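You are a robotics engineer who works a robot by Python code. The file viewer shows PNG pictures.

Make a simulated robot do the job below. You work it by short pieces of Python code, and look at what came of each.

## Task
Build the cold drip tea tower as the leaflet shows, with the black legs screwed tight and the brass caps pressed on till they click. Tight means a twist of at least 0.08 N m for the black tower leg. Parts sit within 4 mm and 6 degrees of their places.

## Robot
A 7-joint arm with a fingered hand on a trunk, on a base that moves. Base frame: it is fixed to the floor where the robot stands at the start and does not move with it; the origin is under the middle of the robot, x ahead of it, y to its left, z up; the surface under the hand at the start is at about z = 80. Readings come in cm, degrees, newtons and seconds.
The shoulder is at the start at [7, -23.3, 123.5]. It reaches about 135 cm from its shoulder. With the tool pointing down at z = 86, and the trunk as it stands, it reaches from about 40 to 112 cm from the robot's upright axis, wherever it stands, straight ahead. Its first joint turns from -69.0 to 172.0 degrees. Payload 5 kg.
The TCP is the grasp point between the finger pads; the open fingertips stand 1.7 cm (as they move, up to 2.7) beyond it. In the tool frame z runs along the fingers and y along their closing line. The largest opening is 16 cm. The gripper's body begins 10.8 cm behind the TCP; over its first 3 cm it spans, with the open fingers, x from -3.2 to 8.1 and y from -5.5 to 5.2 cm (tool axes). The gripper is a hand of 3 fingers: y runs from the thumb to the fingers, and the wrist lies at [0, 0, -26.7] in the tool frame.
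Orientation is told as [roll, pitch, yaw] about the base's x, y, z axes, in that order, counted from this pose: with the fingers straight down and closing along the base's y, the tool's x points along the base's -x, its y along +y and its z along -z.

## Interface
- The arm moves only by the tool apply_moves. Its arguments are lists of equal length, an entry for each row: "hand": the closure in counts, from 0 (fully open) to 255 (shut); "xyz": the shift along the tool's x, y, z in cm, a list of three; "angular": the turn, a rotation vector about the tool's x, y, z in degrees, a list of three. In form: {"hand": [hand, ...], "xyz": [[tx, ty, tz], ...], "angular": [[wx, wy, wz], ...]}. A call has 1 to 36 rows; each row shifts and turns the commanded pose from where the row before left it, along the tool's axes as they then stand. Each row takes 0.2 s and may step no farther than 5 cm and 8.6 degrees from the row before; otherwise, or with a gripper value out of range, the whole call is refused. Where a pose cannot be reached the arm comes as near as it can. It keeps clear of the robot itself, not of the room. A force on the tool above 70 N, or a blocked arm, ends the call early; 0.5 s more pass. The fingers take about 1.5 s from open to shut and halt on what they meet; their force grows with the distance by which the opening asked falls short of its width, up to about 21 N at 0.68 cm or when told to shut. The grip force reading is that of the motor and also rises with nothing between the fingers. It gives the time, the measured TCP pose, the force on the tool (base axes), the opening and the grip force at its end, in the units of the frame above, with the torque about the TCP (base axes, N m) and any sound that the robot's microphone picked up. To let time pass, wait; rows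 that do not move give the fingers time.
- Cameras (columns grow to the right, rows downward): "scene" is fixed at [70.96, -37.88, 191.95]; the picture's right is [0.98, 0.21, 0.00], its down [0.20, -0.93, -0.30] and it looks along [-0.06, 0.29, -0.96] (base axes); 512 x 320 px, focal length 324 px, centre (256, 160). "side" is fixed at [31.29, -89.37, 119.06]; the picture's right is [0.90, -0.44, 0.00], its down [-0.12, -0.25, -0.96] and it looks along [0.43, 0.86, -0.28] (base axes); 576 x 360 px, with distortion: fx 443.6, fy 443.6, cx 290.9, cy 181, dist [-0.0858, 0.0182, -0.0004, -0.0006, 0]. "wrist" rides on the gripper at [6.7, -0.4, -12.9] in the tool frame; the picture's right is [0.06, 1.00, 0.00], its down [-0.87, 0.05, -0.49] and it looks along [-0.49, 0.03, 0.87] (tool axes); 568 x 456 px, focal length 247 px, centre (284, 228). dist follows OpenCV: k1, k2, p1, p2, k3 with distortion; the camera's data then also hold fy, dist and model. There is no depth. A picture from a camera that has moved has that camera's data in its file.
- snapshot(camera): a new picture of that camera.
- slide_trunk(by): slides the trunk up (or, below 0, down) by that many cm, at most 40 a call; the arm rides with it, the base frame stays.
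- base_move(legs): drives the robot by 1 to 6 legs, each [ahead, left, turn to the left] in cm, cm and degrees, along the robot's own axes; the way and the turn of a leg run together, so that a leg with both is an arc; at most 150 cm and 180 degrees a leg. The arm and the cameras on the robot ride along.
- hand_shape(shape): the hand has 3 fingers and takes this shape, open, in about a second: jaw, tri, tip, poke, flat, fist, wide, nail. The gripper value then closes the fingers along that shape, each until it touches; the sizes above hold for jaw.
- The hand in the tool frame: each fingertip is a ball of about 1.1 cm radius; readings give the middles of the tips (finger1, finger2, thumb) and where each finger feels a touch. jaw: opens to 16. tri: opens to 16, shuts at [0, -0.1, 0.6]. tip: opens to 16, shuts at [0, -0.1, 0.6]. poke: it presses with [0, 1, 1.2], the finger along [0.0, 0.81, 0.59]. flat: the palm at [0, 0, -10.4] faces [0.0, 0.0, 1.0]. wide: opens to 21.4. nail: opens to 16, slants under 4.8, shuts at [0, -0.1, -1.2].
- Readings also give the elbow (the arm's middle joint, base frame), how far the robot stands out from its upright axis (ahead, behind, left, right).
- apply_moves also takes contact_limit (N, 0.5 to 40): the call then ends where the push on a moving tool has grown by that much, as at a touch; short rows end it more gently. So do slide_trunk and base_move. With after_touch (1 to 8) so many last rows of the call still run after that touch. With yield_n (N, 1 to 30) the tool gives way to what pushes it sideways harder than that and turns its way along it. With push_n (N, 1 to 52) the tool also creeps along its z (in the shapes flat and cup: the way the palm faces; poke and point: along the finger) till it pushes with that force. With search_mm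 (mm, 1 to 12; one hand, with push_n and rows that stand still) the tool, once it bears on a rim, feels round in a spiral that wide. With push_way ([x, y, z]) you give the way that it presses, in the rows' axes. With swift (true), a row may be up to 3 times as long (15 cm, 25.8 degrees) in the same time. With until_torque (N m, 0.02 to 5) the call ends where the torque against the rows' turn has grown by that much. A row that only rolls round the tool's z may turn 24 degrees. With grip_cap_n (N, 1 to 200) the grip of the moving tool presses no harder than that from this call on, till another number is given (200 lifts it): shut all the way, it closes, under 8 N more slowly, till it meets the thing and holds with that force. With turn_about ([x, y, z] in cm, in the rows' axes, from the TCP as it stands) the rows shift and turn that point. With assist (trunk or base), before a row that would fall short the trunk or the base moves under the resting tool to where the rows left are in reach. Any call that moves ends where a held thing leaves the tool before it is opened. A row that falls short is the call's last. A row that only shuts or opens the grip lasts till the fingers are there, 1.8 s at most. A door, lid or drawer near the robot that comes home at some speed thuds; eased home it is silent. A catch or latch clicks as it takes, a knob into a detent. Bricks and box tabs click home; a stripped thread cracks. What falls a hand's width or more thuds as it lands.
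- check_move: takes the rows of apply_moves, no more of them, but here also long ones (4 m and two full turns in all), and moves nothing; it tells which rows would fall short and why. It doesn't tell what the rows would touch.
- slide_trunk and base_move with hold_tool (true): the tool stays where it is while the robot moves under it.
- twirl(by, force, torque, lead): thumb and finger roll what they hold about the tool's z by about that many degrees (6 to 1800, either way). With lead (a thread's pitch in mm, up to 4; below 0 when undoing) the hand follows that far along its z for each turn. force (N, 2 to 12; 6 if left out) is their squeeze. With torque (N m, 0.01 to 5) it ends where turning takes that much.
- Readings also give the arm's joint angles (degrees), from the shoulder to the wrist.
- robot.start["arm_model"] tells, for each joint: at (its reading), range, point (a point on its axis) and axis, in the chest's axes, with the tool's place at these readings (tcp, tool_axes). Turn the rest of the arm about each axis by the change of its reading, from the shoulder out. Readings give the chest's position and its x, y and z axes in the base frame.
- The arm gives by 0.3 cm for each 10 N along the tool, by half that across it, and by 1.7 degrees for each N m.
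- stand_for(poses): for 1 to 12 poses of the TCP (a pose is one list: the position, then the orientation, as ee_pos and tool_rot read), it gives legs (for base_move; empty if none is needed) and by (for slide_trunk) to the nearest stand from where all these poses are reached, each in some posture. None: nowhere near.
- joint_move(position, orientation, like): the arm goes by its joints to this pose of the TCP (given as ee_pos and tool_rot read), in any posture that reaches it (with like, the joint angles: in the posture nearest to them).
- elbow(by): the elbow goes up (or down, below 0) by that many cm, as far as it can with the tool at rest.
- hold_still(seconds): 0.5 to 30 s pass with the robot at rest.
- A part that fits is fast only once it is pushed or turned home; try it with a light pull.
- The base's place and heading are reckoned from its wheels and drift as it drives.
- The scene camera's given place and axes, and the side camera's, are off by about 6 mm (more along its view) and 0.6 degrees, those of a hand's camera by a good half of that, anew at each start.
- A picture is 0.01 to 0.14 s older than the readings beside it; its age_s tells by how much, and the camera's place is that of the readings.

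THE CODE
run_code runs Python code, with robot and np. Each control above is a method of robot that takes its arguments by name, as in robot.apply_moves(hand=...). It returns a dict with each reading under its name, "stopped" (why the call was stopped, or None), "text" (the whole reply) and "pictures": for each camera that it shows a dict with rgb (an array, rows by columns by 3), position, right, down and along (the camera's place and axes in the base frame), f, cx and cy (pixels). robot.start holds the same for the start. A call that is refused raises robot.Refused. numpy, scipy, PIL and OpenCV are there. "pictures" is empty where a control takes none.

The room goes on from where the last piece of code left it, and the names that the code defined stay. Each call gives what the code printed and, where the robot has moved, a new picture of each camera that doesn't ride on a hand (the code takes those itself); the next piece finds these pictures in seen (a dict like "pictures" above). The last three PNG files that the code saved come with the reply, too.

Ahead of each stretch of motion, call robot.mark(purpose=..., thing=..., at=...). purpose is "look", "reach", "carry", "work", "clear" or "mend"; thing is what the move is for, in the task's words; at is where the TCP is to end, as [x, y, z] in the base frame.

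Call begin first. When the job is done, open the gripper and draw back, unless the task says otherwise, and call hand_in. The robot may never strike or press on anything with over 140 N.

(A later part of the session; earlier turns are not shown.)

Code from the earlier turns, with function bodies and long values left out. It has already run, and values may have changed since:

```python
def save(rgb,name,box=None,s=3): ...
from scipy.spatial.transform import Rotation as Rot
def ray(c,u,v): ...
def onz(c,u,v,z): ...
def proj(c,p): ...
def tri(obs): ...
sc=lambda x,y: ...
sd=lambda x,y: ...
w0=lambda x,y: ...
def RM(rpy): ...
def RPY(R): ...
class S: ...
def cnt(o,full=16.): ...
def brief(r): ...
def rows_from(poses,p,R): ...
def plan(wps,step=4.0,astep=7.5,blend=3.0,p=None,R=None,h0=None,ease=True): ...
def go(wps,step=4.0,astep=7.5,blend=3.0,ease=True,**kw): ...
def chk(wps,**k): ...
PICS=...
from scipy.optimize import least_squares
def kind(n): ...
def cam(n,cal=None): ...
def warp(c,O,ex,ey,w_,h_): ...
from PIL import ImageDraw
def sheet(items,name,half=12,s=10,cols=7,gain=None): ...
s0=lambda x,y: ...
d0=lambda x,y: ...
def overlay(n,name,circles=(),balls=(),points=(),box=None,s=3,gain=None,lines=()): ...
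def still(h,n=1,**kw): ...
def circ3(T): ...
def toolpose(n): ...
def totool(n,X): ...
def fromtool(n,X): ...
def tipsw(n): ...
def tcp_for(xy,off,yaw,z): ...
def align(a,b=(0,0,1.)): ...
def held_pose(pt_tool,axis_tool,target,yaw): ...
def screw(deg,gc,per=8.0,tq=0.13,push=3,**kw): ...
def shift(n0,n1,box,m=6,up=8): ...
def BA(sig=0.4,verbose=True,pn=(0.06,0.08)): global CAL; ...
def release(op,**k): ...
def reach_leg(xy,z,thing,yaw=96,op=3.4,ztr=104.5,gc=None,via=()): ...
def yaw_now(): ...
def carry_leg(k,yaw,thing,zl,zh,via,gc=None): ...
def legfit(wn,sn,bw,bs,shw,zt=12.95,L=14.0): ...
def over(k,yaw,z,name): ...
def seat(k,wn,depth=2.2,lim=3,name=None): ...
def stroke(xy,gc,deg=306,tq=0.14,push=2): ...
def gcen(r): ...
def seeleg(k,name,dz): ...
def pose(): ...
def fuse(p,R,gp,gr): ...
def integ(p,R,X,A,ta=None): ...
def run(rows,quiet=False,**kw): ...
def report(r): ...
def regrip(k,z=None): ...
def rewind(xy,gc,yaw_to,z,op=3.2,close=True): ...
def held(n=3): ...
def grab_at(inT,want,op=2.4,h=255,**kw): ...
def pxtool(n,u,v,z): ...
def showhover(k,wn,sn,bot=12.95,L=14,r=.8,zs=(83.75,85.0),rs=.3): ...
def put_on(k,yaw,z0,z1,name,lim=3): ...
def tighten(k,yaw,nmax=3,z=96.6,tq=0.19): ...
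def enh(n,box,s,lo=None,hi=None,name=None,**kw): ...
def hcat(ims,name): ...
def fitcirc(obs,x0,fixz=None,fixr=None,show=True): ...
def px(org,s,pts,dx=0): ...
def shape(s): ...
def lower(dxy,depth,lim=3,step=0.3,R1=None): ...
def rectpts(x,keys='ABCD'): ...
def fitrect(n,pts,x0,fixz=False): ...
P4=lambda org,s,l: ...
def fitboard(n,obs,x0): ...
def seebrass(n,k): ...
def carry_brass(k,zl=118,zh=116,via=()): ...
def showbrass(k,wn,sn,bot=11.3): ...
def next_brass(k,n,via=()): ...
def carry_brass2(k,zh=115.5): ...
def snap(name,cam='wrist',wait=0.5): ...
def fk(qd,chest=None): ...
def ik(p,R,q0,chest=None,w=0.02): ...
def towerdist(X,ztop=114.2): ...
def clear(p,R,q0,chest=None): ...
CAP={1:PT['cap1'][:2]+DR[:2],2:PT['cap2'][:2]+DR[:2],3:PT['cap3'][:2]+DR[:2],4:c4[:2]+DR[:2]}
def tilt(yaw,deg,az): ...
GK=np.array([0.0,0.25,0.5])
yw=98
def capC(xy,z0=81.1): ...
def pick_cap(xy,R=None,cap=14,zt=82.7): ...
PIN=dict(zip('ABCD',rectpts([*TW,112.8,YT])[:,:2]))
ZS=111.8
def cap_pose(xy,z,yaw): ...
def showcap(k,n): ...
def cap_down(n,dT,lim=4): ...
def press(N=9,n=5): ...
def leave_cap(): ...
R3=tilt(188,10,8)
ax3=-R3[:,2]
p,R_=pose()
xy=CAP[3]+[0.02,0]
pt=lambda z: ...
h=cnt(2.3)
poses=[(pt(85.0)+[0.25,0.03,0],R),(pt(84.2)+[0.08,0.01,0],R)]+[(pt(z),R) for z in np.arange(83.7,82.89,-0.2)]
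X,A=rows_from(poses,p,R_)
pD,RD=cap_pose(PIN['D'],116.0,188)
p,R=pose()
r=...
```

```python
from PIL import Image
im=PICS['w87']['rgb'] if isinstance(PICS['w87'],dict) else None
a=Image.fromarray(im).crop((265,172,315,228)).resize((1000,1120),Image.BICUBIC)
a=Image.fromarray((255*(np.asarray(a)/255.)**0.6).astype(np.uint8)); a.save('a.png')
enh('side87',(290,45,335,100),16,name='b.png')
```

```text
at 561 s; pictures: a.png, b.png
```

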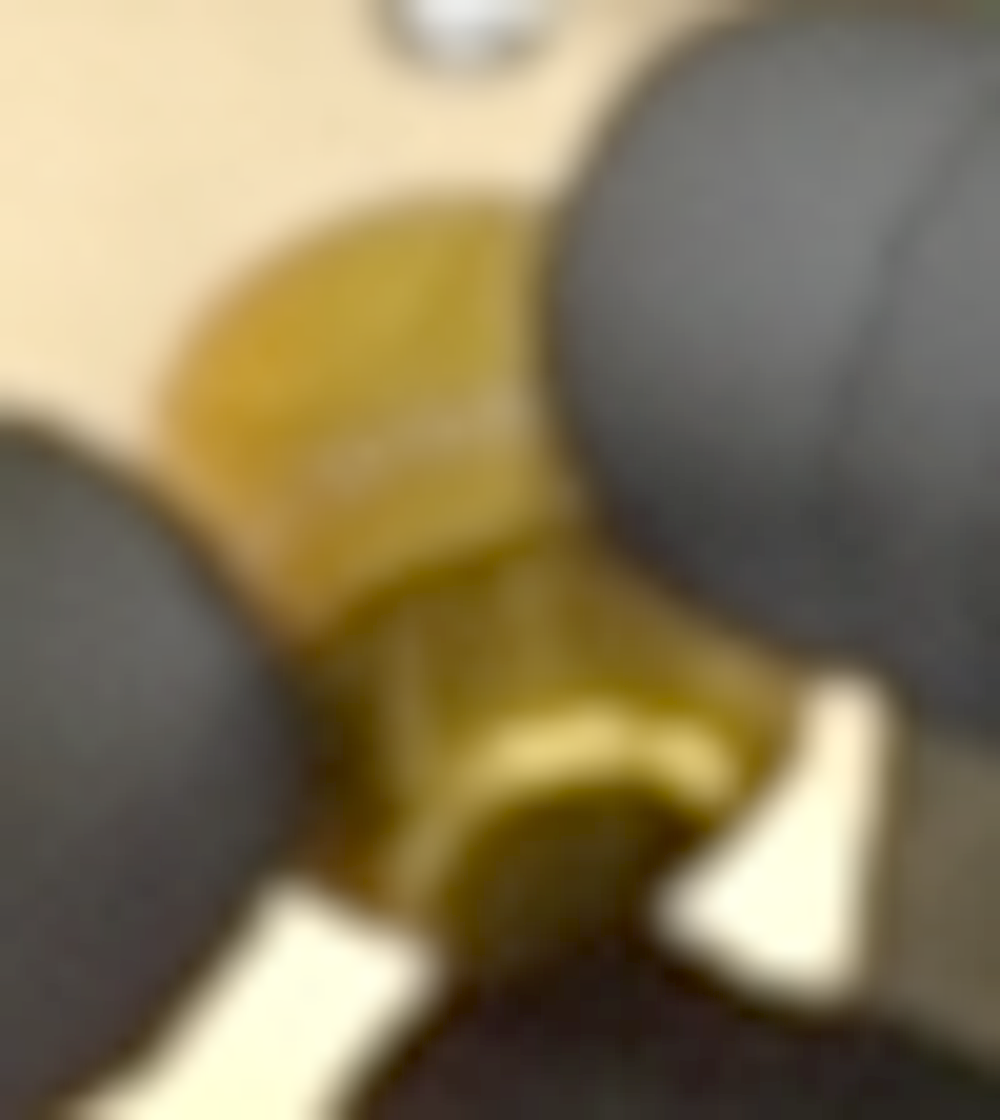

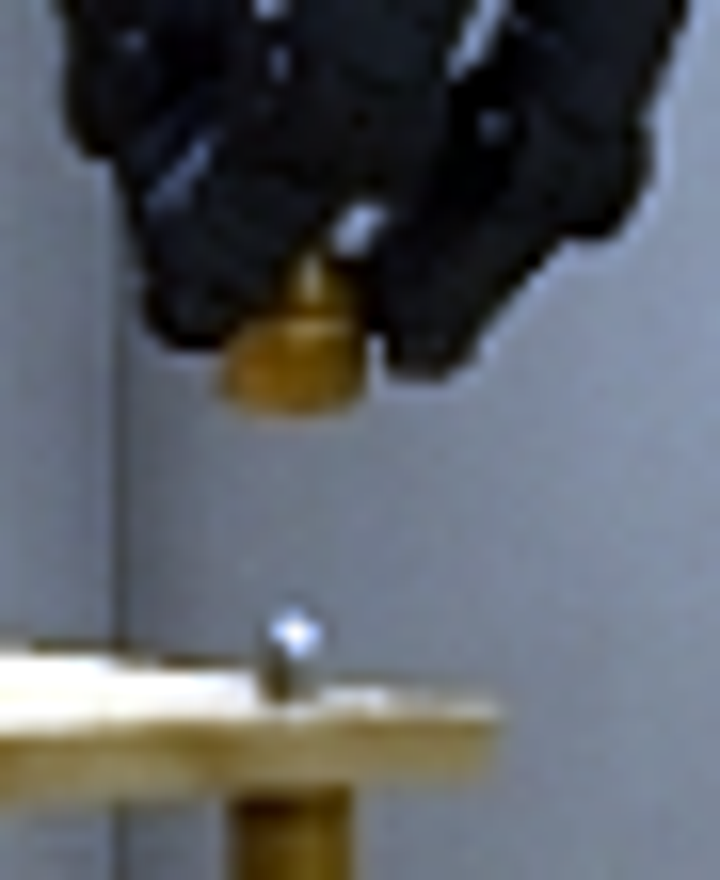

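```python
def circ3(c,a,r,n=360):
    a=a/np.linalg.norm(a); u=np.cross(a,[1,0,0.]); u/=np.linalg.norm(u); v=np.cross(a,u); t=np.linspace(0,2*np.pi,n,endpoint=False)
    return c+r*(np.outer(np.cos(t),u)+np.outer(np.sin(t),v))
def capdraw(n,b,a,box,s,name=None,gain=.7,extra=()):
    a=a/np.linalg.norm(a); im=overlay(n,None,box=box,s=s,gain=gain,circles=extra); d=ImageDraw.Draw(im); c=cam(n)
    for hh,rr in [(0,.95),(1.55,.95),(2.2,.5)]:
        for u,v in (proj(c,circ3(b+a*hh,a,rr,60))-box[:2])*s: d.ellipse([u-1,v-1,u+1,v+1],fill=(255,0,255))
    if name: im.save(name)
    return im
def capfit(n,sets,b0,a0=(0,0),prior=None):
    c=cam(n)
    def f(x):
        b=x[:3]; a=np.r_[x[3:5],1]; a/=np.linalg.norm(a); res=[]
        for (hh,rr),pts in sets:
            P=proj(c,circ3(b+a*hh,a,rr,720))
            for q_ in pts: res.append(np.linalg.norm(P-q_,axis=1).min())
        if prior is not None: res.append((x[2]-prior[0])/prior[1]*0.3)
        return res
    s=least_squares(f,np.r_[b0,a0],diff_step=None,x_scale=[1,1,1,.3,.3],jac='3-point'); a=np.r_[s.x[3:5],1]; return s.x[:3],a/np.linalg.norm(a),np.round(s.fun,2)
P_=lambda L,o=(265,172),s=20:np.array(L)/s+o
sets=[((0,.95),P_([(165,420),(190,355),(250,285),(330,225),(430,195),(520,200)])),
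      ((1.55,.95),P_([(310,645),(380,590),(470,553),(560,525),(790,730),(320,885)])),
      ((2.2,.5),P_([(415,880),(440,810),(500,760),(590,730),(680,745),(725,785)]))]
b0=fromtool('w87',S.cap)
for zp in [115.6,115.8,116.0]:
    b,a,res=capfit('w87',sets,b0,(0,-.2),prior=(zp,.03)); print(zp,b,a,np.degrees(np.arccos(a[2])),np.sqrt((res**2).mean()))
b,a,res=capfit('w87',sets,b0,(0,-.2),prior=(115.8,.2)); print(b,a,res)
i1=capdraw('w87',b,a,(265,172,315,228),16); i2=capdraw('side87',b,a,(290,45,335,100),16,extra=[(np.r_[PIN['D'],ZS],.46),(np.r_[PIN['D'],112.75],.38)]); hcat([i1,i2],'a.png')
```

```text
115.6 [ 77.81  -3.48 115.52] [-0.09 -0.24  0.97] 14.709409774369803 0.8791143869048885
115.8 [ 77.9   -3.47 115.71] [-0.08 -0.23  0.97] 14.15875157532559 0.9753029219035922
116.0 [ 77.99  -3.46 115.89] [-0.07 -0.22  0.97] 13.531159703072476 1.0795223115121946
[ 77.48  -3.53 114.89] [-0.13 -0.26  0.96] [ 0.01  0.07  0.14  0.26  0.31  0.04  0.59  0.93  1.34  0.99  0.13  0.25  0.74  0.91  0.92  0.94  0.66  0.44 -1.36]
at 561 s; pictures: a.png
```

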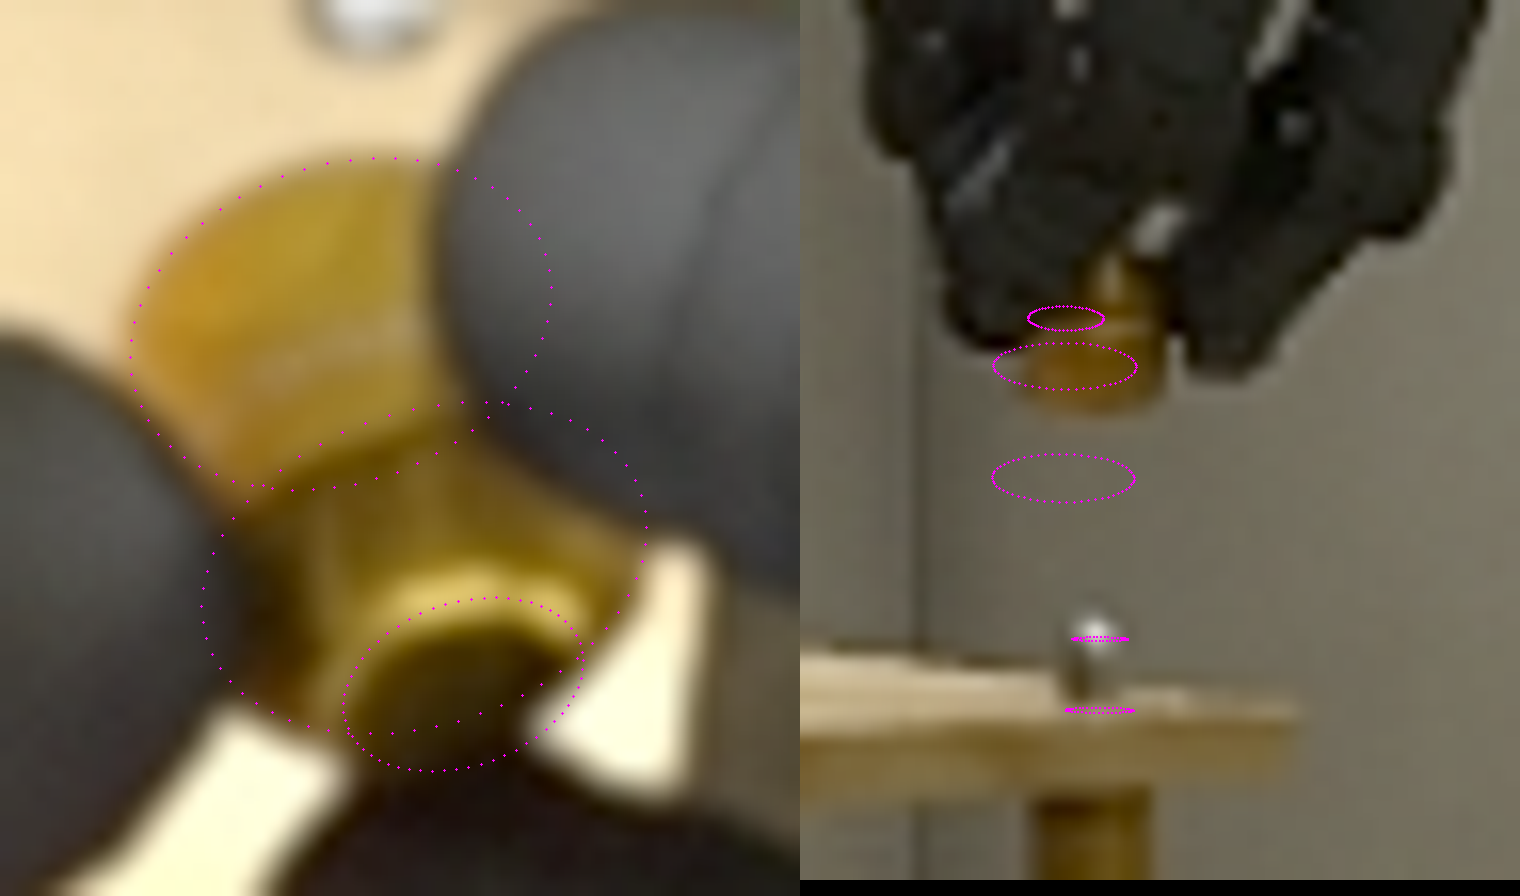

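```python
sets[2]=((2.12,.52),sets[2][1])
b,a,res=capfit('w87',sets,b0,(0,-.2),prior=(115.9,.005)); print(b,a,np.degrees(np.arccos(a[2])),res)
p,R=pose(); bt=totool('w87',b); at_=totool('w87',b+a)-bt; print(bt,at_)
ax=np.cross(R@at_,[0,0,1.]); Rn=Rot.from_rotvec(ax/np.linalg.norm(ax)*np.arccos((R@at_)[2])).as_matrix()@R
pin=onz(cam('w87'),250+39.2,150+16.4,ZS+0.08); print('pin',pin,PIN['D'])
pn=np.r_[pin[:2],114.3]-Rn@bt; print(pn,RPY(Rn))
X,A=rows_from([(pn,Rn),(pn-[0,0,2.5],Rn)],p,R); print(robot.check_move(hand=[255]*2,xyz=X,angular=A)['text'])
```

```text
[ 78.03  -3.45 115.9 ] [-0.1  -0.23  0.97] 14.75671522297007 [ 0.32  0.31  0.36  0.03  0.02  0.4   0.59  0.78  1.13  0.78  2.19  1.49  0.07  0.62  0.79  0.87  0.47  0.13 -0.17]
[0.46 0.23 2.42] [-0.3   0.22 -0.93]
pin [ 78.08  -3.62 111.88] [78.03 -3.61]
[ 78.27  -2.83 116.63] [  13.12  -17.39 -175.13]
every row is in reach
fingertips at the last pose, as now bent (base frame): [[79.7, -4.3, 113.5], [76.8, -4.0, 114.4], [77.9, -1.7, 113.5]]
at 561 s; pictures: scene, side
```

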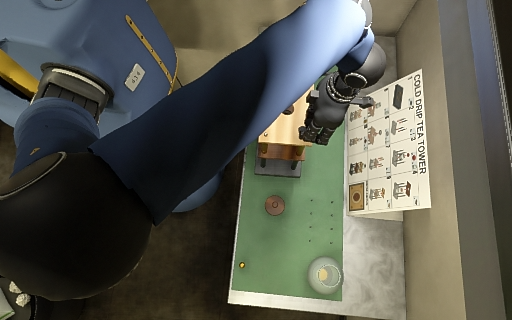

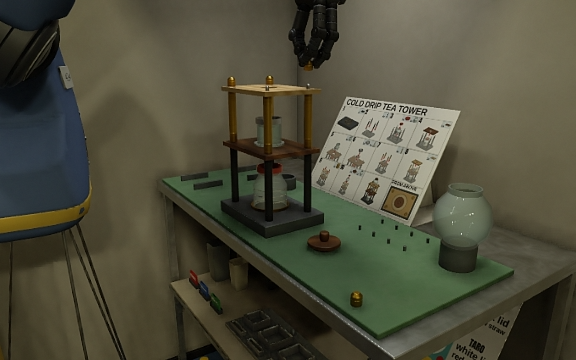

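```python
r=go([(pn,Rn,255)],step=1.2,astep=5); print(r.get('touch'),r['fingertips'])
snap('w88'); snap('side88','side')
b=fromtool('w88',bt); a=fromtool('w88',bt+at_)-b; print(b,a)
ex=[(np.r_[pin[:2],ZS+.08],.46),(np.r_[pin[:2],112.75],.38)]
i1=capdraw('w88',b,a,(262,160,318,228),14,extra=ex); i2=capdraw('side88',b,a,(285,50,335,105),16,extra=ex); hcat([i1,i2],'a.png')
```

```text
Traceback (most recent call last):
  File "code3", line 57, in go
    def go(wps,step=4.0,astep=7.5,blend=3.0,ease=True,**kw): return run(plan(wps,step,astep,blend,ease=ease),**kw)
                                                                    ~~~^^^^^^^^^^^^^^^^^^^^^^^^^^^^^^^^^^^^^^^^^^^
  File "code40", line 25, in run
    if not quiet: report(r)
                  ~~~~~~^^^
  File "code40", line 37, in report
    g_=gcen(r); p,R=pose()
  File "code38", line 13, in gcen
    return circ3(t)[0] if t and len(t)==3 and all(a is not None and len(a)==3 for a in t) else None
           ~~~~~^^^
TypeError: circ3() missing 2 required positional arguments: 'a' and 'r'
at 563 s; pictures: scene, side
```

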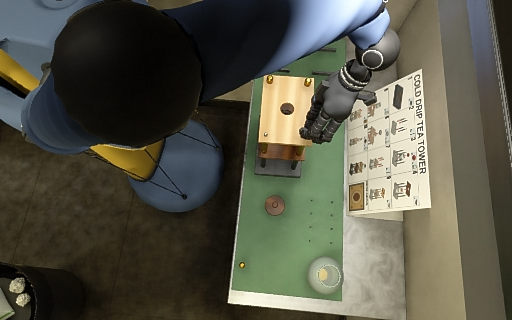

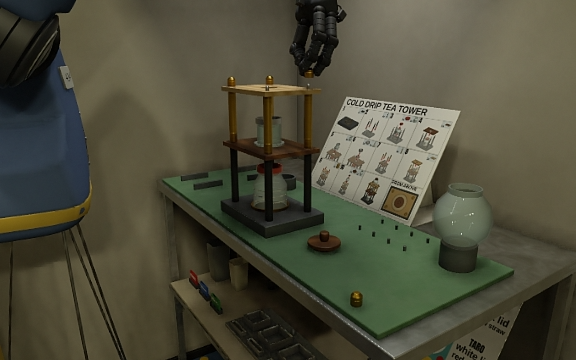

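```python
ring3=circ3
def circ3(t,*a):
    if a: return ring3(t,*a)
    P=np.array(t,float)[:,:2]; M=2*(P[1:]-P[0]); c=np.linalg.solve(M,(P[1:]**2).sum(1)-(P[0]**2).sum()); return c,np.linalg.norm(P[0]-c)
r=S.last; report(r); print(r.get('touch'),r['fingertips'])
snap('w88'); snap('side88','side')
b=fromtool('w88',bt); a=fromtool('w88',bt+at_)-b; print(b,a)
ex=[(np.r_[pin[:2],ZS+.08],.46),(np.r_[pin[:2],112.75],.38)]
i1=capdraw('w88',b,a,(262,160,318,228),14,extra=ex); i2=capdraw('side88',b,a,(285,50,335,105),16,extra=ex); hcat([i1,i2],'a.png')
```

```text
None | t 562.7 est [ 78.26  -2.85 116.65] [  13.1  -17.3 -175.1] dev [-0.03 -0.07  0.07] F [0.5, 0.0, -0.6] T [-0.02, -0.02, 0.02] op 0.54 ff 9.0 gc [0.16 0.46] j [143.3, 10.7, -132.8, 105.8, -73.1, 56.1, -115.2] [290.0, -60.0] {}
[[0.83, 1.01, 0.81], [-0.69, 0.6, 0.87], [-0.06, -0.37, 0.81]] [[1.44, 1.43, 0.69], [-1.46, 0.96, 0.47], [-0.01, -1.3, 0.38]]
[ 78.06  -3.65 114.3 ] [-0. -0.  1.]
at 563 s; pictures: a.png
```

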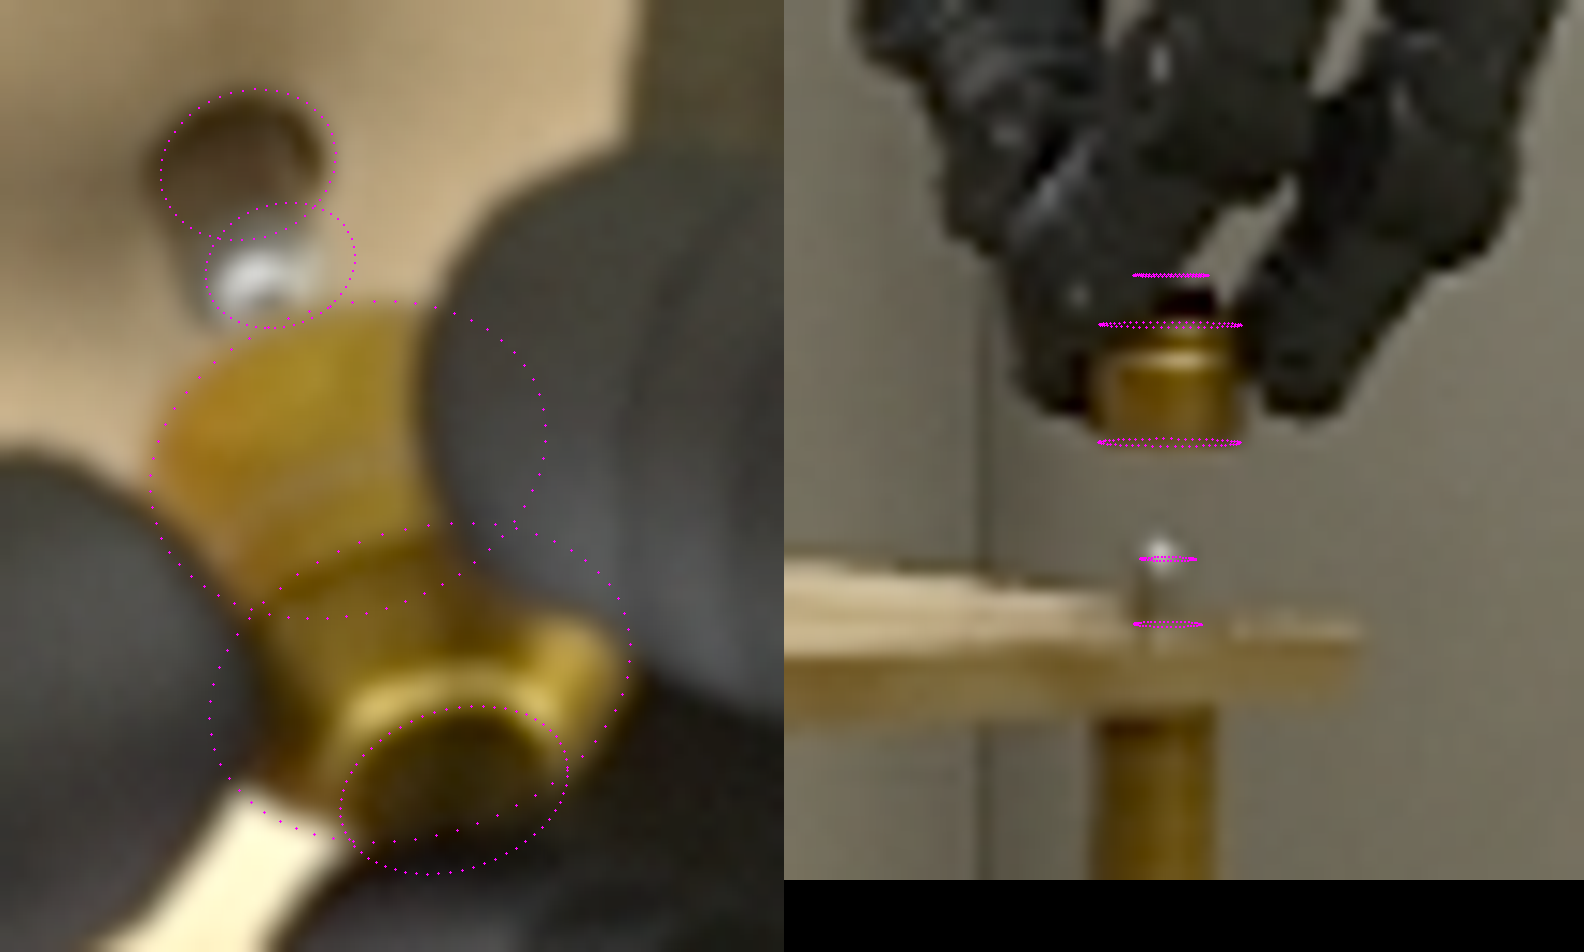

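```python
S.cap=bt
p,R=pose()
r=go([(p+[-0.04,0.13,-0.8],R,255)],step=0.8,quiet=True)
r=lower([0,0],2.0,lim=4,step=0.25); p,R=pose(); print('cap bottom',p+R@S.cap, r.get('touch'))
snap('w89'); snap('side89','side')
b=fromtool('w89',bt); a=fromtool('w89',bt+at_)-b
i1=capdraw('w89',b,a,(262,160,318,228),14); i2=capdraw('side89',b,a,(285,50,335,105),16); hcat([i1,i2],'a.png')
```

```text
stopped in row 8: the force on the tool changed by as much as was asked; the commanded pose now lies on the row's line, as far along as the tool got | t 565.8 est [ 78.21  -2.74 114.3 ] [  13.   -17.2 -175.2] dev [-0.07 -0.05  0.42] F [-0.5, 1.0, 0.5] T [-0.01, 0.01, -0.01] op 0.46 ff 10.3 gc [0.04 0.45] j [141.4, 11.3, -132.2, 106.8, -72.1, 54.0, -113.1] [280.0, -60.0] {'heard': 'snap'}
cap bottom [ 78.03  -3.53 111.96] [[0.78, 0.94, 0.9], [-0.83, 0.59, 0.77], [-0.18, -0.41, 0.65]]
at 566 s; pictures: scene, side, a.png
```

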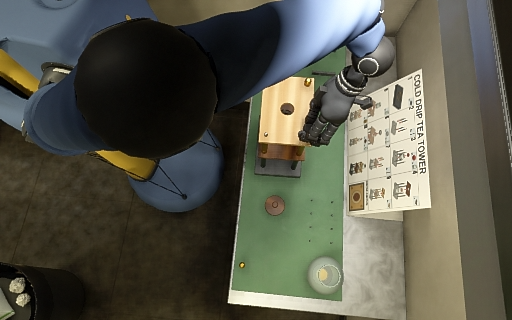

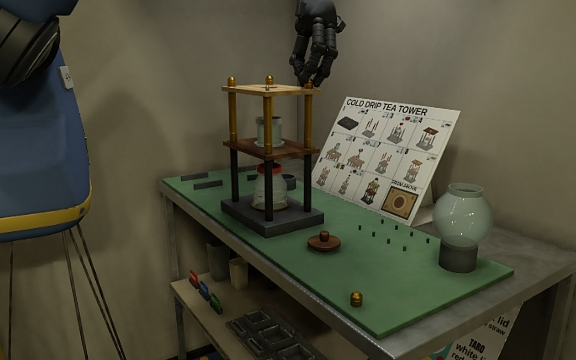

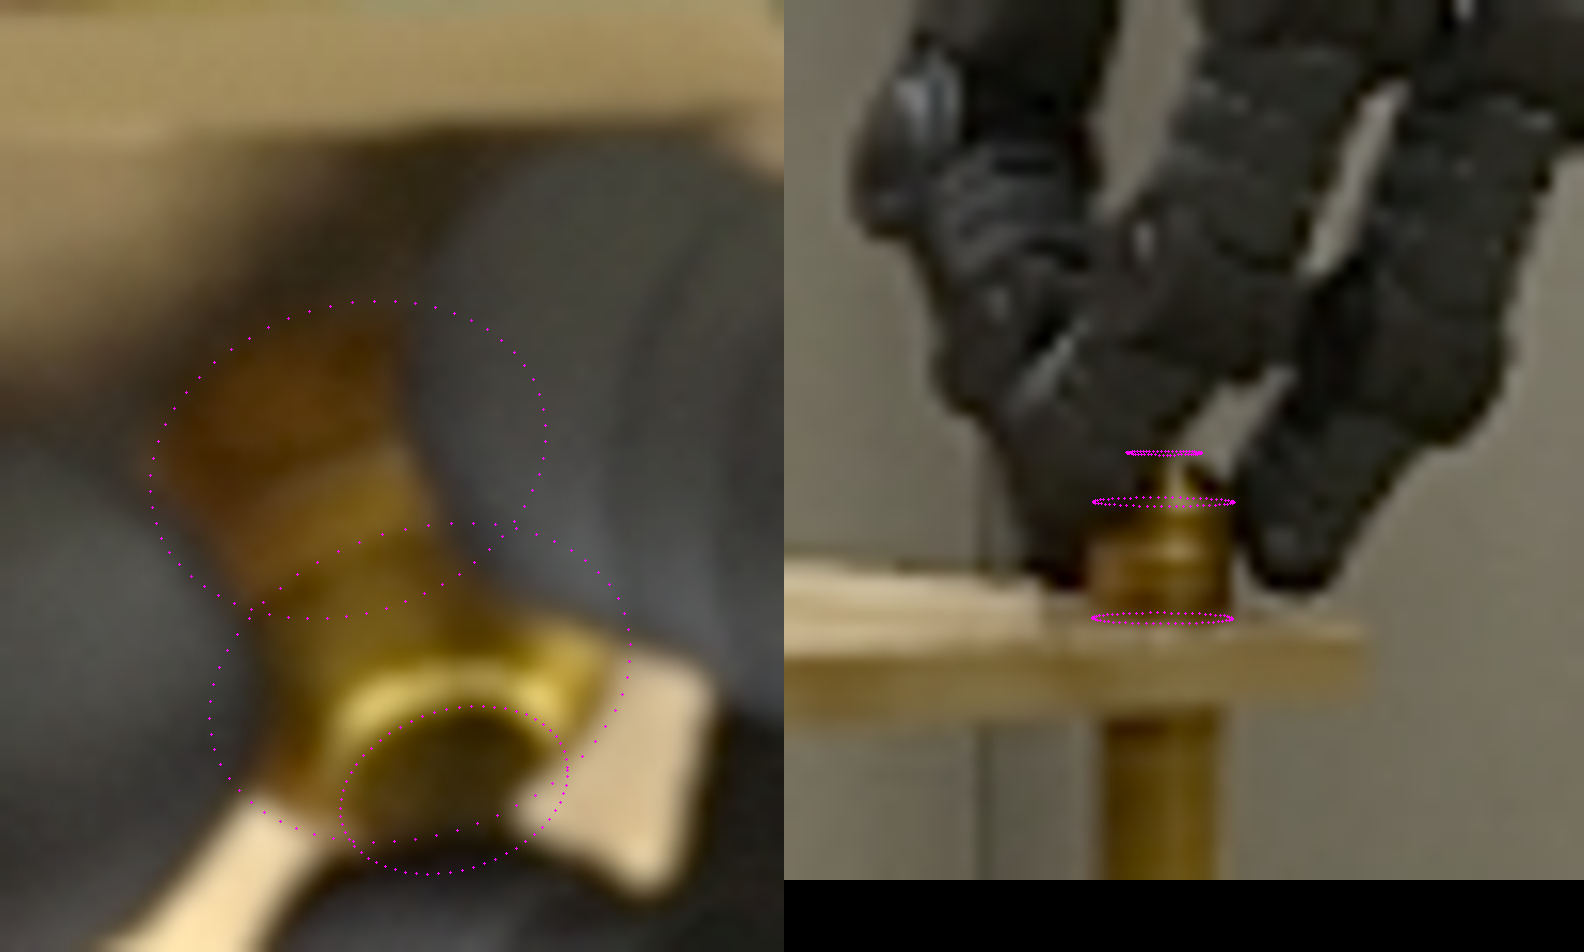

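```python
def tug(d=0.5):
    p,R=pose(); up=R.T@[0,0,1.]
    r=run(dict(hand=[255]*6,xyz=[(up*k*d).tolist() for k in (.55,.3,.15,0,0,0)],angular=[[0,0,0]]*6)); return r
r=press(8); print(r['ee_pos'],r['mean force'])
F=r['force'][2]; r=tug(0.45); print(r['ee_pos'],r['mean force'],r.get('touch'))
```

```text
None | t 567.3 est [ 78.21  -2.72 114.28] [  13.   -17.2 -175.2] dev [-0.03  0.15 -0.01] F [-0.47, 0.17, 5.79] T [-0.05, 0.07, -0.02] op 0.45 ff 12.2 gc [0.07 0.48] j [141.2, 11.2, -132.2, 106.7, -72.1, 53.9, -113.0] [280.0, -60.0] {}
[[1.47, 1.41, 0.66], [-1.51, 0.73, 0.5], [-0.01, -1.3, 0.38]] [[0.85, 0.97, 0.77], [-0.84, 0.58, 0.83], [-0.09, -0.42, 0.59]]
[78.19, -2.61, 114.28] [-0.47, 0.17, 5.79]
None | t 569.0 est [ 78.2   -2.71 114.64] [  13.   -17.2 -175.2] dev [-0.05  0.01 -0.31] F [-0.36, -0.07, -2.05] T [-0.02, 0.02, 0.01] op 0.37 ff 8.5 gc [0.12 0.43] j [141.4, 11.3, -132.1, 106.8, -72.2, 54.0, -113.1] [280.0, -60.0] {}
[78.16, -2.71, 114.42] [-0.36, -0.07, -2.05] [[0.78, 0.98, 0.82], [-0.7, 0.68, 0.8], [-0.11, -0.4, 0.77]]
at 569 s; pictures: scene, side
```

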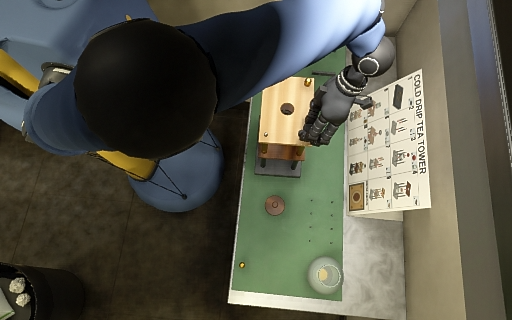

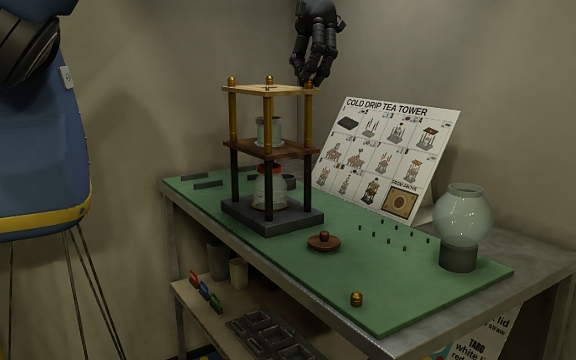

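```python
p,R=pose(); S.est=(np.r_[p[:2],114.42],R); p,R=pose()
S.cR=np.eye(3); R4=RM([0,0,yw]); p4=np.r_[CAP[4],86.0]-R4@np.r_[GK[:2],0]
wps=[(p+[0.3,0.3,4],R,cnt(3.4)),([76,-16,118],[4,-6,160],cnt(3.4)),(p4+[0,2,12],R4,cnt(3.4)),(p4,R4,cnt(3.4))]
X,A=rows_from([(np.array(w[0],float),w[1] if np.shape(w[1])==(3,3) else RM(w[1])) for w in wps],p,R); t=robot.check_move(hand=[200]*len(X),xyz=X,angular=A)['text']; print(t)
if t.startswith('every row'):
    robot.mark(purpose='clear',thing='brass cap',at=(p+[0.3,0.3,4]).round(1).tolist())
    release(2.0)
    robot.mark(purpose='reach',thing='brass cap',at=[p4[0],p4[1],82.9])
    r=go(wps,step=4.0,blend=3.5)
    snap('w90'); snap('side90','side'); snap('scene90','scene')
    overlay('w90','a.png',circles=capC(CAP[4]),box=(235,130,345,260),s=7,gain=.9)
    enh('side90',(215,60,335,110),10,name='b.png')
```

```text
every row is in reach
fingertips at the last pose, as now bent (base frame): [[67.2, -40.3, 85.5], [67.4, -37.2, 85.6], [69.6, -38.4, 85.7]]
None | t 574.3 est [ 68.33 -38.55  86.04] [ 0.  -0.  98.1] dev [ 0.   -0.23  0.13] F [0.0, -0.4, 0.5] T [0.01, 0.0, -0.02] op 3.31 ff 0.1 gc None j [129.3, 70.5, -139.4, 129.1, -73.5, 2.0, -44.7] [210.0, -120.0] {}
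at 574 s; pictures: scene, side, a.png, b.png
```

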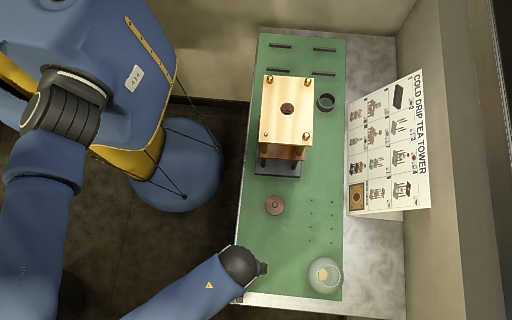

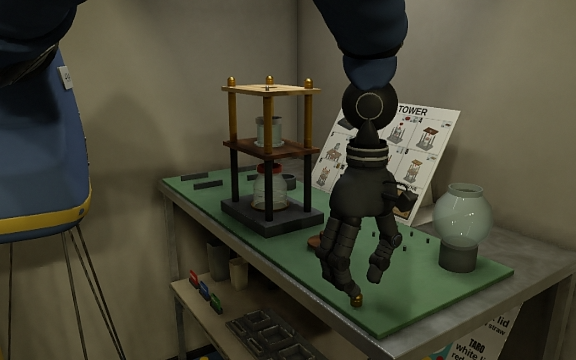

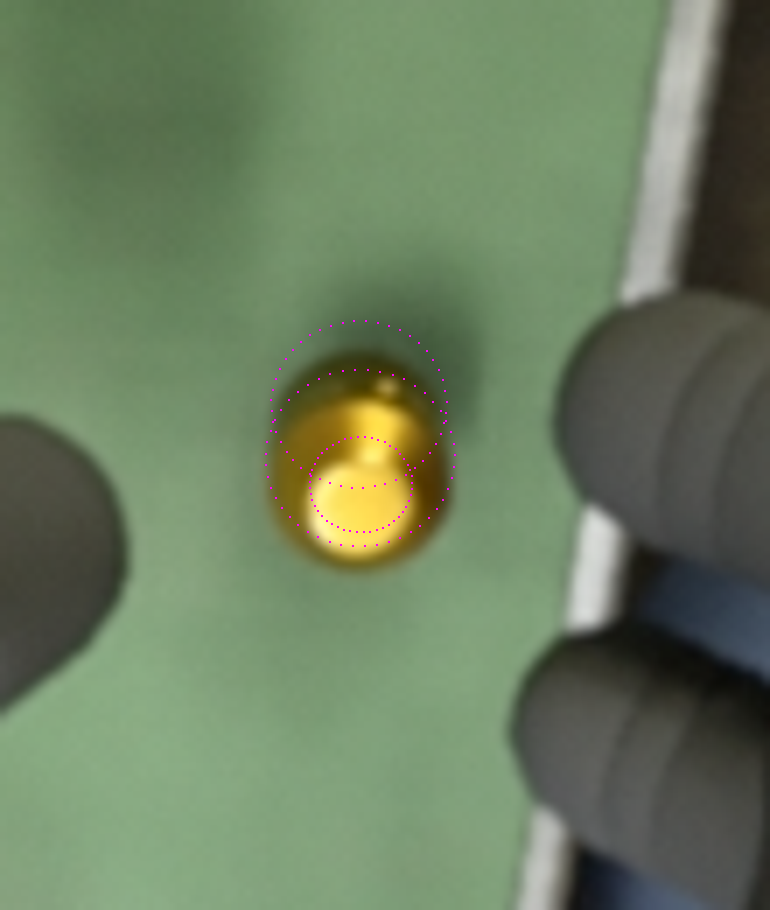

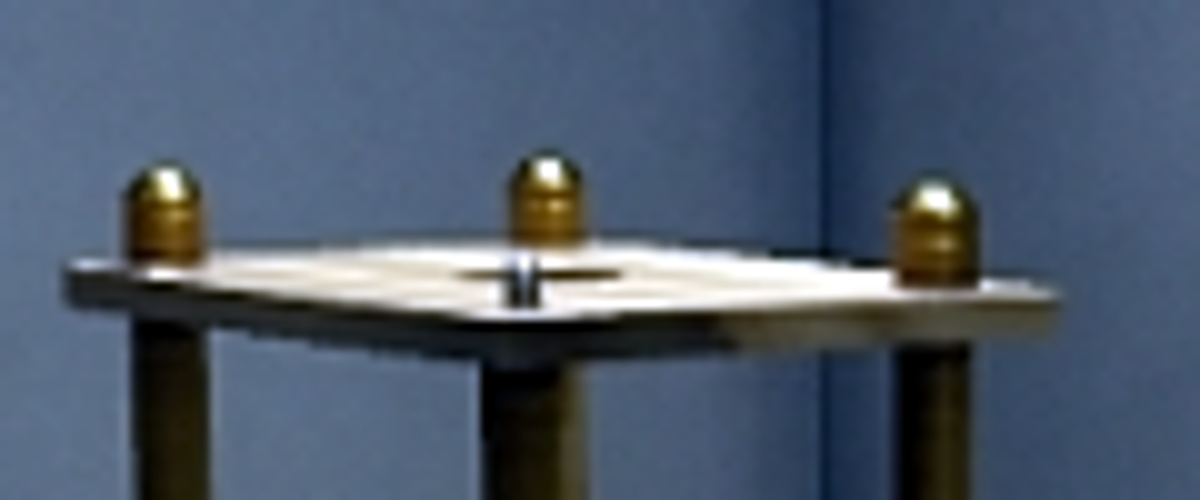

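```python
CAP[4]=onz(cam('w90'),235+358/7,130+486/7,82.65)[:2]; print(CAP[4])
p,R_=pose(); R=R4; xy=CAP[4]
pt=lambda z:np.r_[xy,z-0.55]-R@np.r_[GK[:2],0.55]
h=cnt(2.3)
poses=[(pt(85.0),R),(pt(84.1),R)]+[(pt(z),R) for z in (83.6,83.35,83.15,83.0)]
X,A=rows_from(poses,p,R_)
r=run(dict(hand=[cnt(3.0),cnt(2.6)]+[h]*(len(X)-2),xyz=X,angular=A),contact_limit=1.8)
print(r.get('touch'))
if r['stopped']: run(dict(hand=[h],xyz=[[0,0,-0.12]],angular=[[0,0,0]]))
r=still(255,2,grip_cap_n=14); print(r['fingertips'],r.get('touch'))
snap('w91'); overlay('w91','a.png',circles=capC(CAP[4]),box=(240,140,340,250),s=8,gain=.9)
```

```text
[ 68.05 -38.24]
None | t 576.2 est [ 68.27 -38.2   83.03] [-0.  -0.  98.1] dev [-0.07  0.02  0.1 ] F [1.1, 0.0, -0.2] T [-0.01, 0.02, 0.01] op 2.35 ff 0.0 gc None j [119.4, 71.8, -131.6, 128.6, -74.2, -1.6, -44.9] [210.0, -120.0] {}
None
None | t 577.7 est [ 68.27 -38.2   83.03] [-0.  -0.  98.1] dev [-0.02 -0.01  0.04] F [0.96, 0.12, 2.01] T [-0.02, 0.01, 0.01] op 0.75 ff 10.5 gc [0.28 0.41] j [119.4, 71.8, -131.6, 128.5, -74.2, -1.6, -44.9] [210.0, -120.0] {}
[[1.51, 1.66, 0.58], [-1.56, 1.05, 0.52], [0.03, -1.39, 0.39]] [[1.02, 1.03, 0.67], [-0.66, 0.64, 0.51], [0.08, -0.54, 0.57]]
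at 578 s; pictures: scene, side, a.png
```

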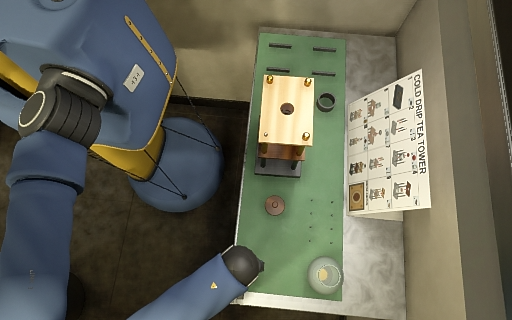

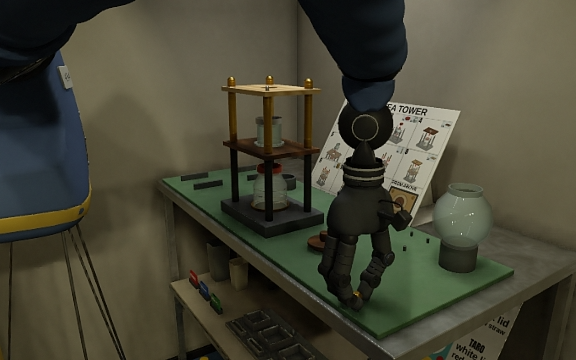

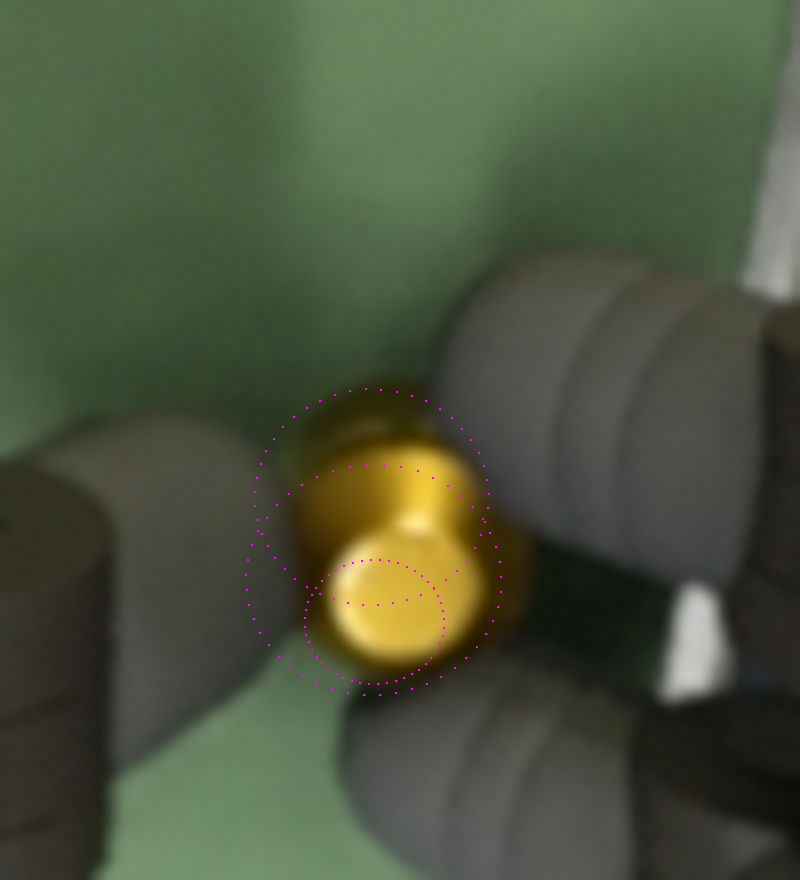

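```python
S.cap=np.array([0.08,0.5,1.95])
pC,RC=cap_pose(PIN['C'],116.0,yw); p,R=pose()
robot.mark(purpose='carry',thing='brass cap',at=(pC-[0,0,4]).round(1).tolist())
r=go([(p+[0,0,5],R,255),([p[0],-24,116],R,255),(pC+[0,-5,1.2],RC,255),(pC,RC,255)],step=4.0,blend=4)
print(r.get('touch'),r['fingertips'])
showcap('C','w92'); snap('side92','side'); enh('side92',(245,45,295,100),16,name='b.png')
```

```text
None | t 581.2 est [ 68.22  -4.92 117.96] [ 0.   0.  98.1] dev [ 0.04 -0.07  0.03] F [0.0, -0.3, 0.0] T [0.01, -0.02, 0.0] op 0.69 ff 14.5 gc [0.18 0.43] j [145.8, 34.0, -115.6, 129.9, -67.1, 39.5, -4.7] [170.0, -170.0] {}
[[0.92, 0.98, 0.59], [-0.71, 0.7, 0.58], [0.19, -0.5, 0.61]] [[1.51, 1.66, 0.58], [-1.52, 1.05, 0.5], [0.03, -1.39, 0.39]]
cap bottom [ 67.73  -5.09 116.02]
at 581 s; pictures: scene, side, a.png, b.png
```

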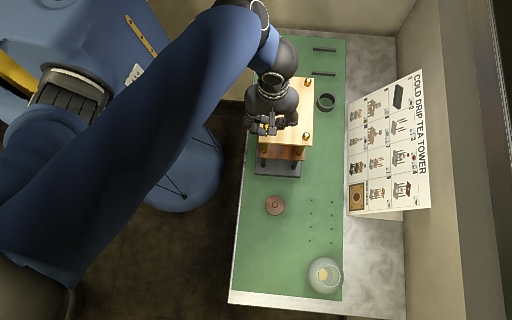

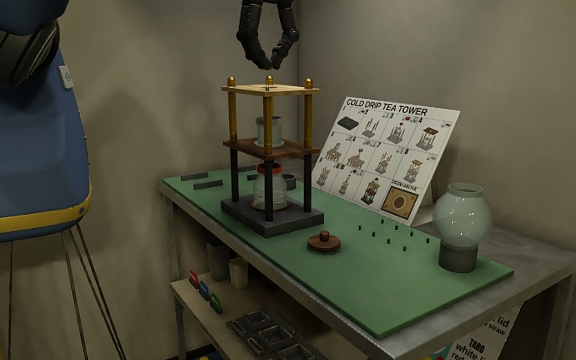

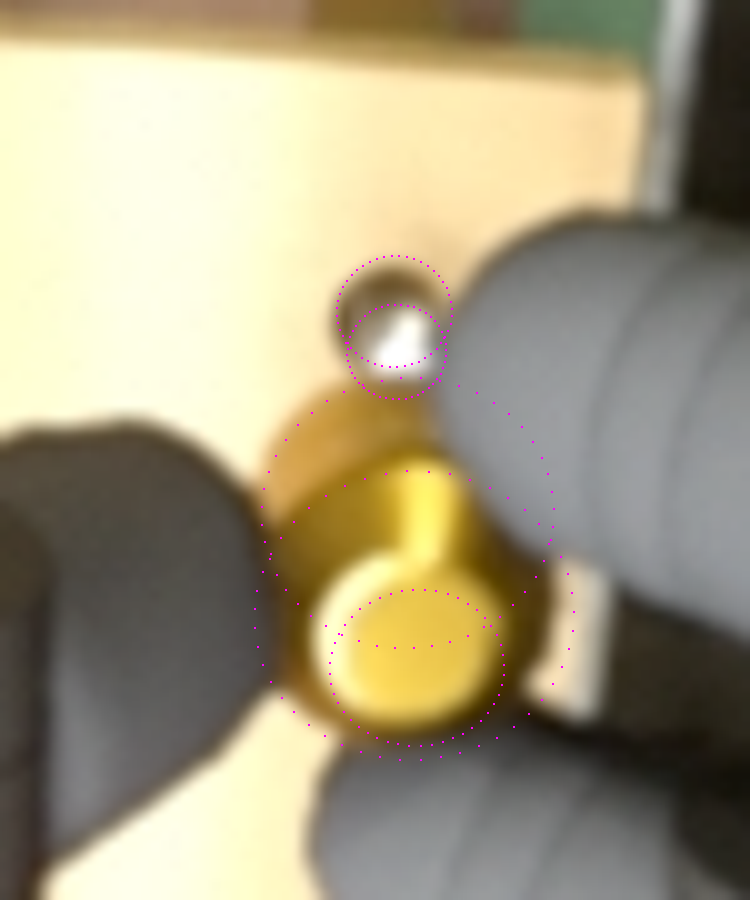

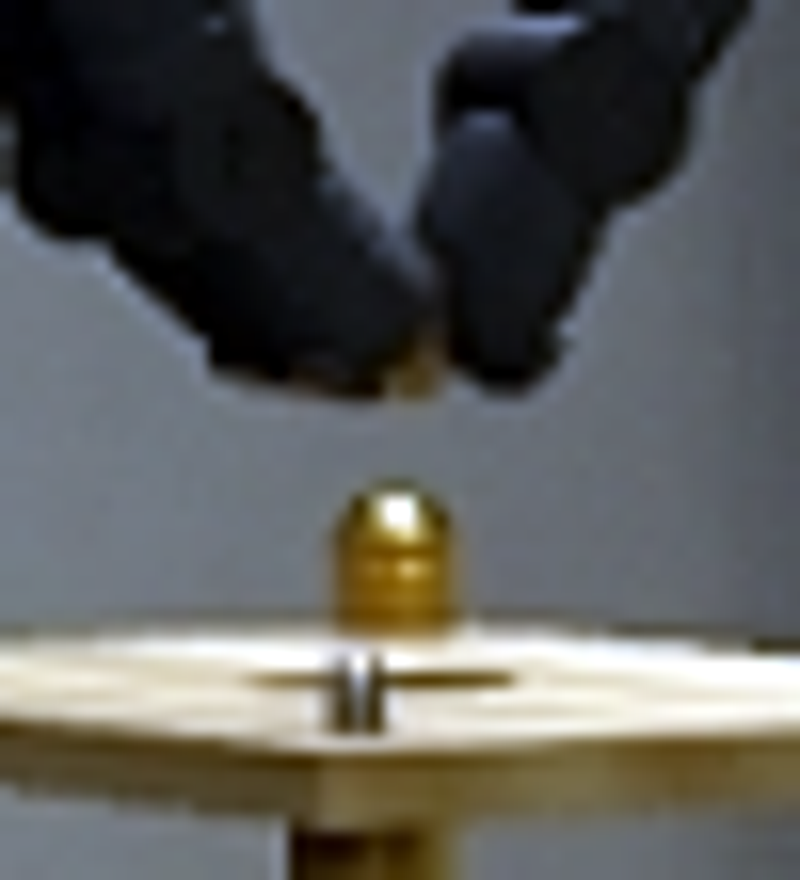

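```python
hole=onz(cam('w92'),250+39.2,150+32.0,ZS); d=totool('w92',hole)[:2]-np.array([0.06,0.47]); print(hole,d)
r=cap_down('w92',list(d))
if 'snap' in r['text']:
    r=press(8); print(r['ee_pos'],r['mean force'])
    r=tug(0.48); print(r['ee_pos'],r['mean force'],r.get('touch'))
```

```text
[ 67.73  -4.99 111.8 ] [-0.08  0.01]
dev [ 0.08  0.   -0.03]
stopped in row 9: the force on the tool changed by as much as was asked; the commanded pose now lies on the row's line, as far along as the tool got | t 584.8 est [ 68.2   -4.86 113.8 ] [ 0.1 -0.  98.2] dev [ 0.02 -0.04  0.36] F [-0.4, 0.6, -0.5] T [-0.01, 0.02, 0.0] op 0.66 ff 14.2 gc [0.17 0.39] j [142.6, 34.1, -116.4, 132.0, -65.2, 35.0, -2.7] [170.0, -170.0] {'heard': 'snap'}
cap bottom [ 67.71  -5.02 111.85]
['heard: snap', "stopped in row 9: the force on the tool changed by as much as was asked; the commanded pose now lies on the row's line, as far along as the tool got"]
None | t 585.9 est [ 68.24  -4.85 113.86] [ 0.  -0.  98.2] dev [0.15 0.04 0.06] F [-0.94, -0.13, 6.51] T [-0.01, -0.02, 0.0] op 0.69 ff 13.8 gc [0.18 0.23] j [142.4, 34.0, -116.4, 131.9, -65.3, 34.8, -2.7] [170.0, -170.0] {}
[[1.49, 1.48, 0.61], [-1.45, 1.09, 0.6], [-0.08, -1.32, 0.37]] [[0.93, 1.02, 0.62], [-0.73, 0.83, 0.61], [-0.06, -0.83, 0.89]]
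[68.35, -4.82, 113.86] [-0.94, -0.13, 6.51]
None | t 587.2 est [ 68.26  -4.85 113.88] [ 0.  -0.1 98.2] dev [ 0.07 -0.01 -0.46] F [-0.54, 0.13, -1.71] T [0.04, 0.04, 0.03] op 0.62 ff 13.6 gc [0.16 0.44] j [142.5, 34.0, -116.3, 131.9, -65.4, 35.0, -2.7] [170.0, -170.0] {}
[68.31, -4.86, 113.88] [-0.54, 0.13, -1.71] [[0.89, 1.01, 0.63], [-0.71, 0.74, 0.58], [0.1, -0.48, 0.56]]
at 587 s; pictures: scene, side
```

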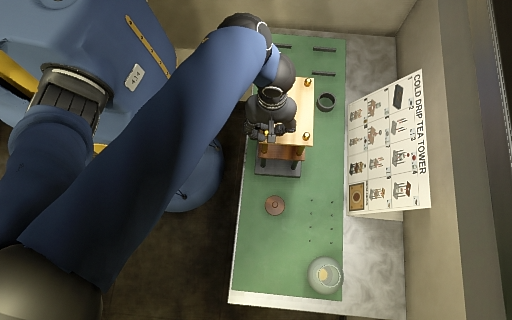

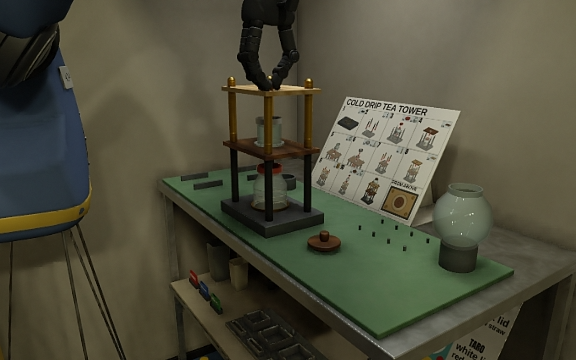

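```python
snap('side93','side'); snap('scene93','scene'); snap('w93')
a=overlay('side93',None,box=(425,175,505,285),s=9,gain=.6); b=overlay('scene93',None,box=(298,248,352,302),s=14,gain=.8); hcat([a,b],'a.png')
hcat([overlay('w92',None,s=1.4),overlay('w90',None,s=1.4)],'b.png')
```

```text
at 587 s; pictures: a.png, b.png
```

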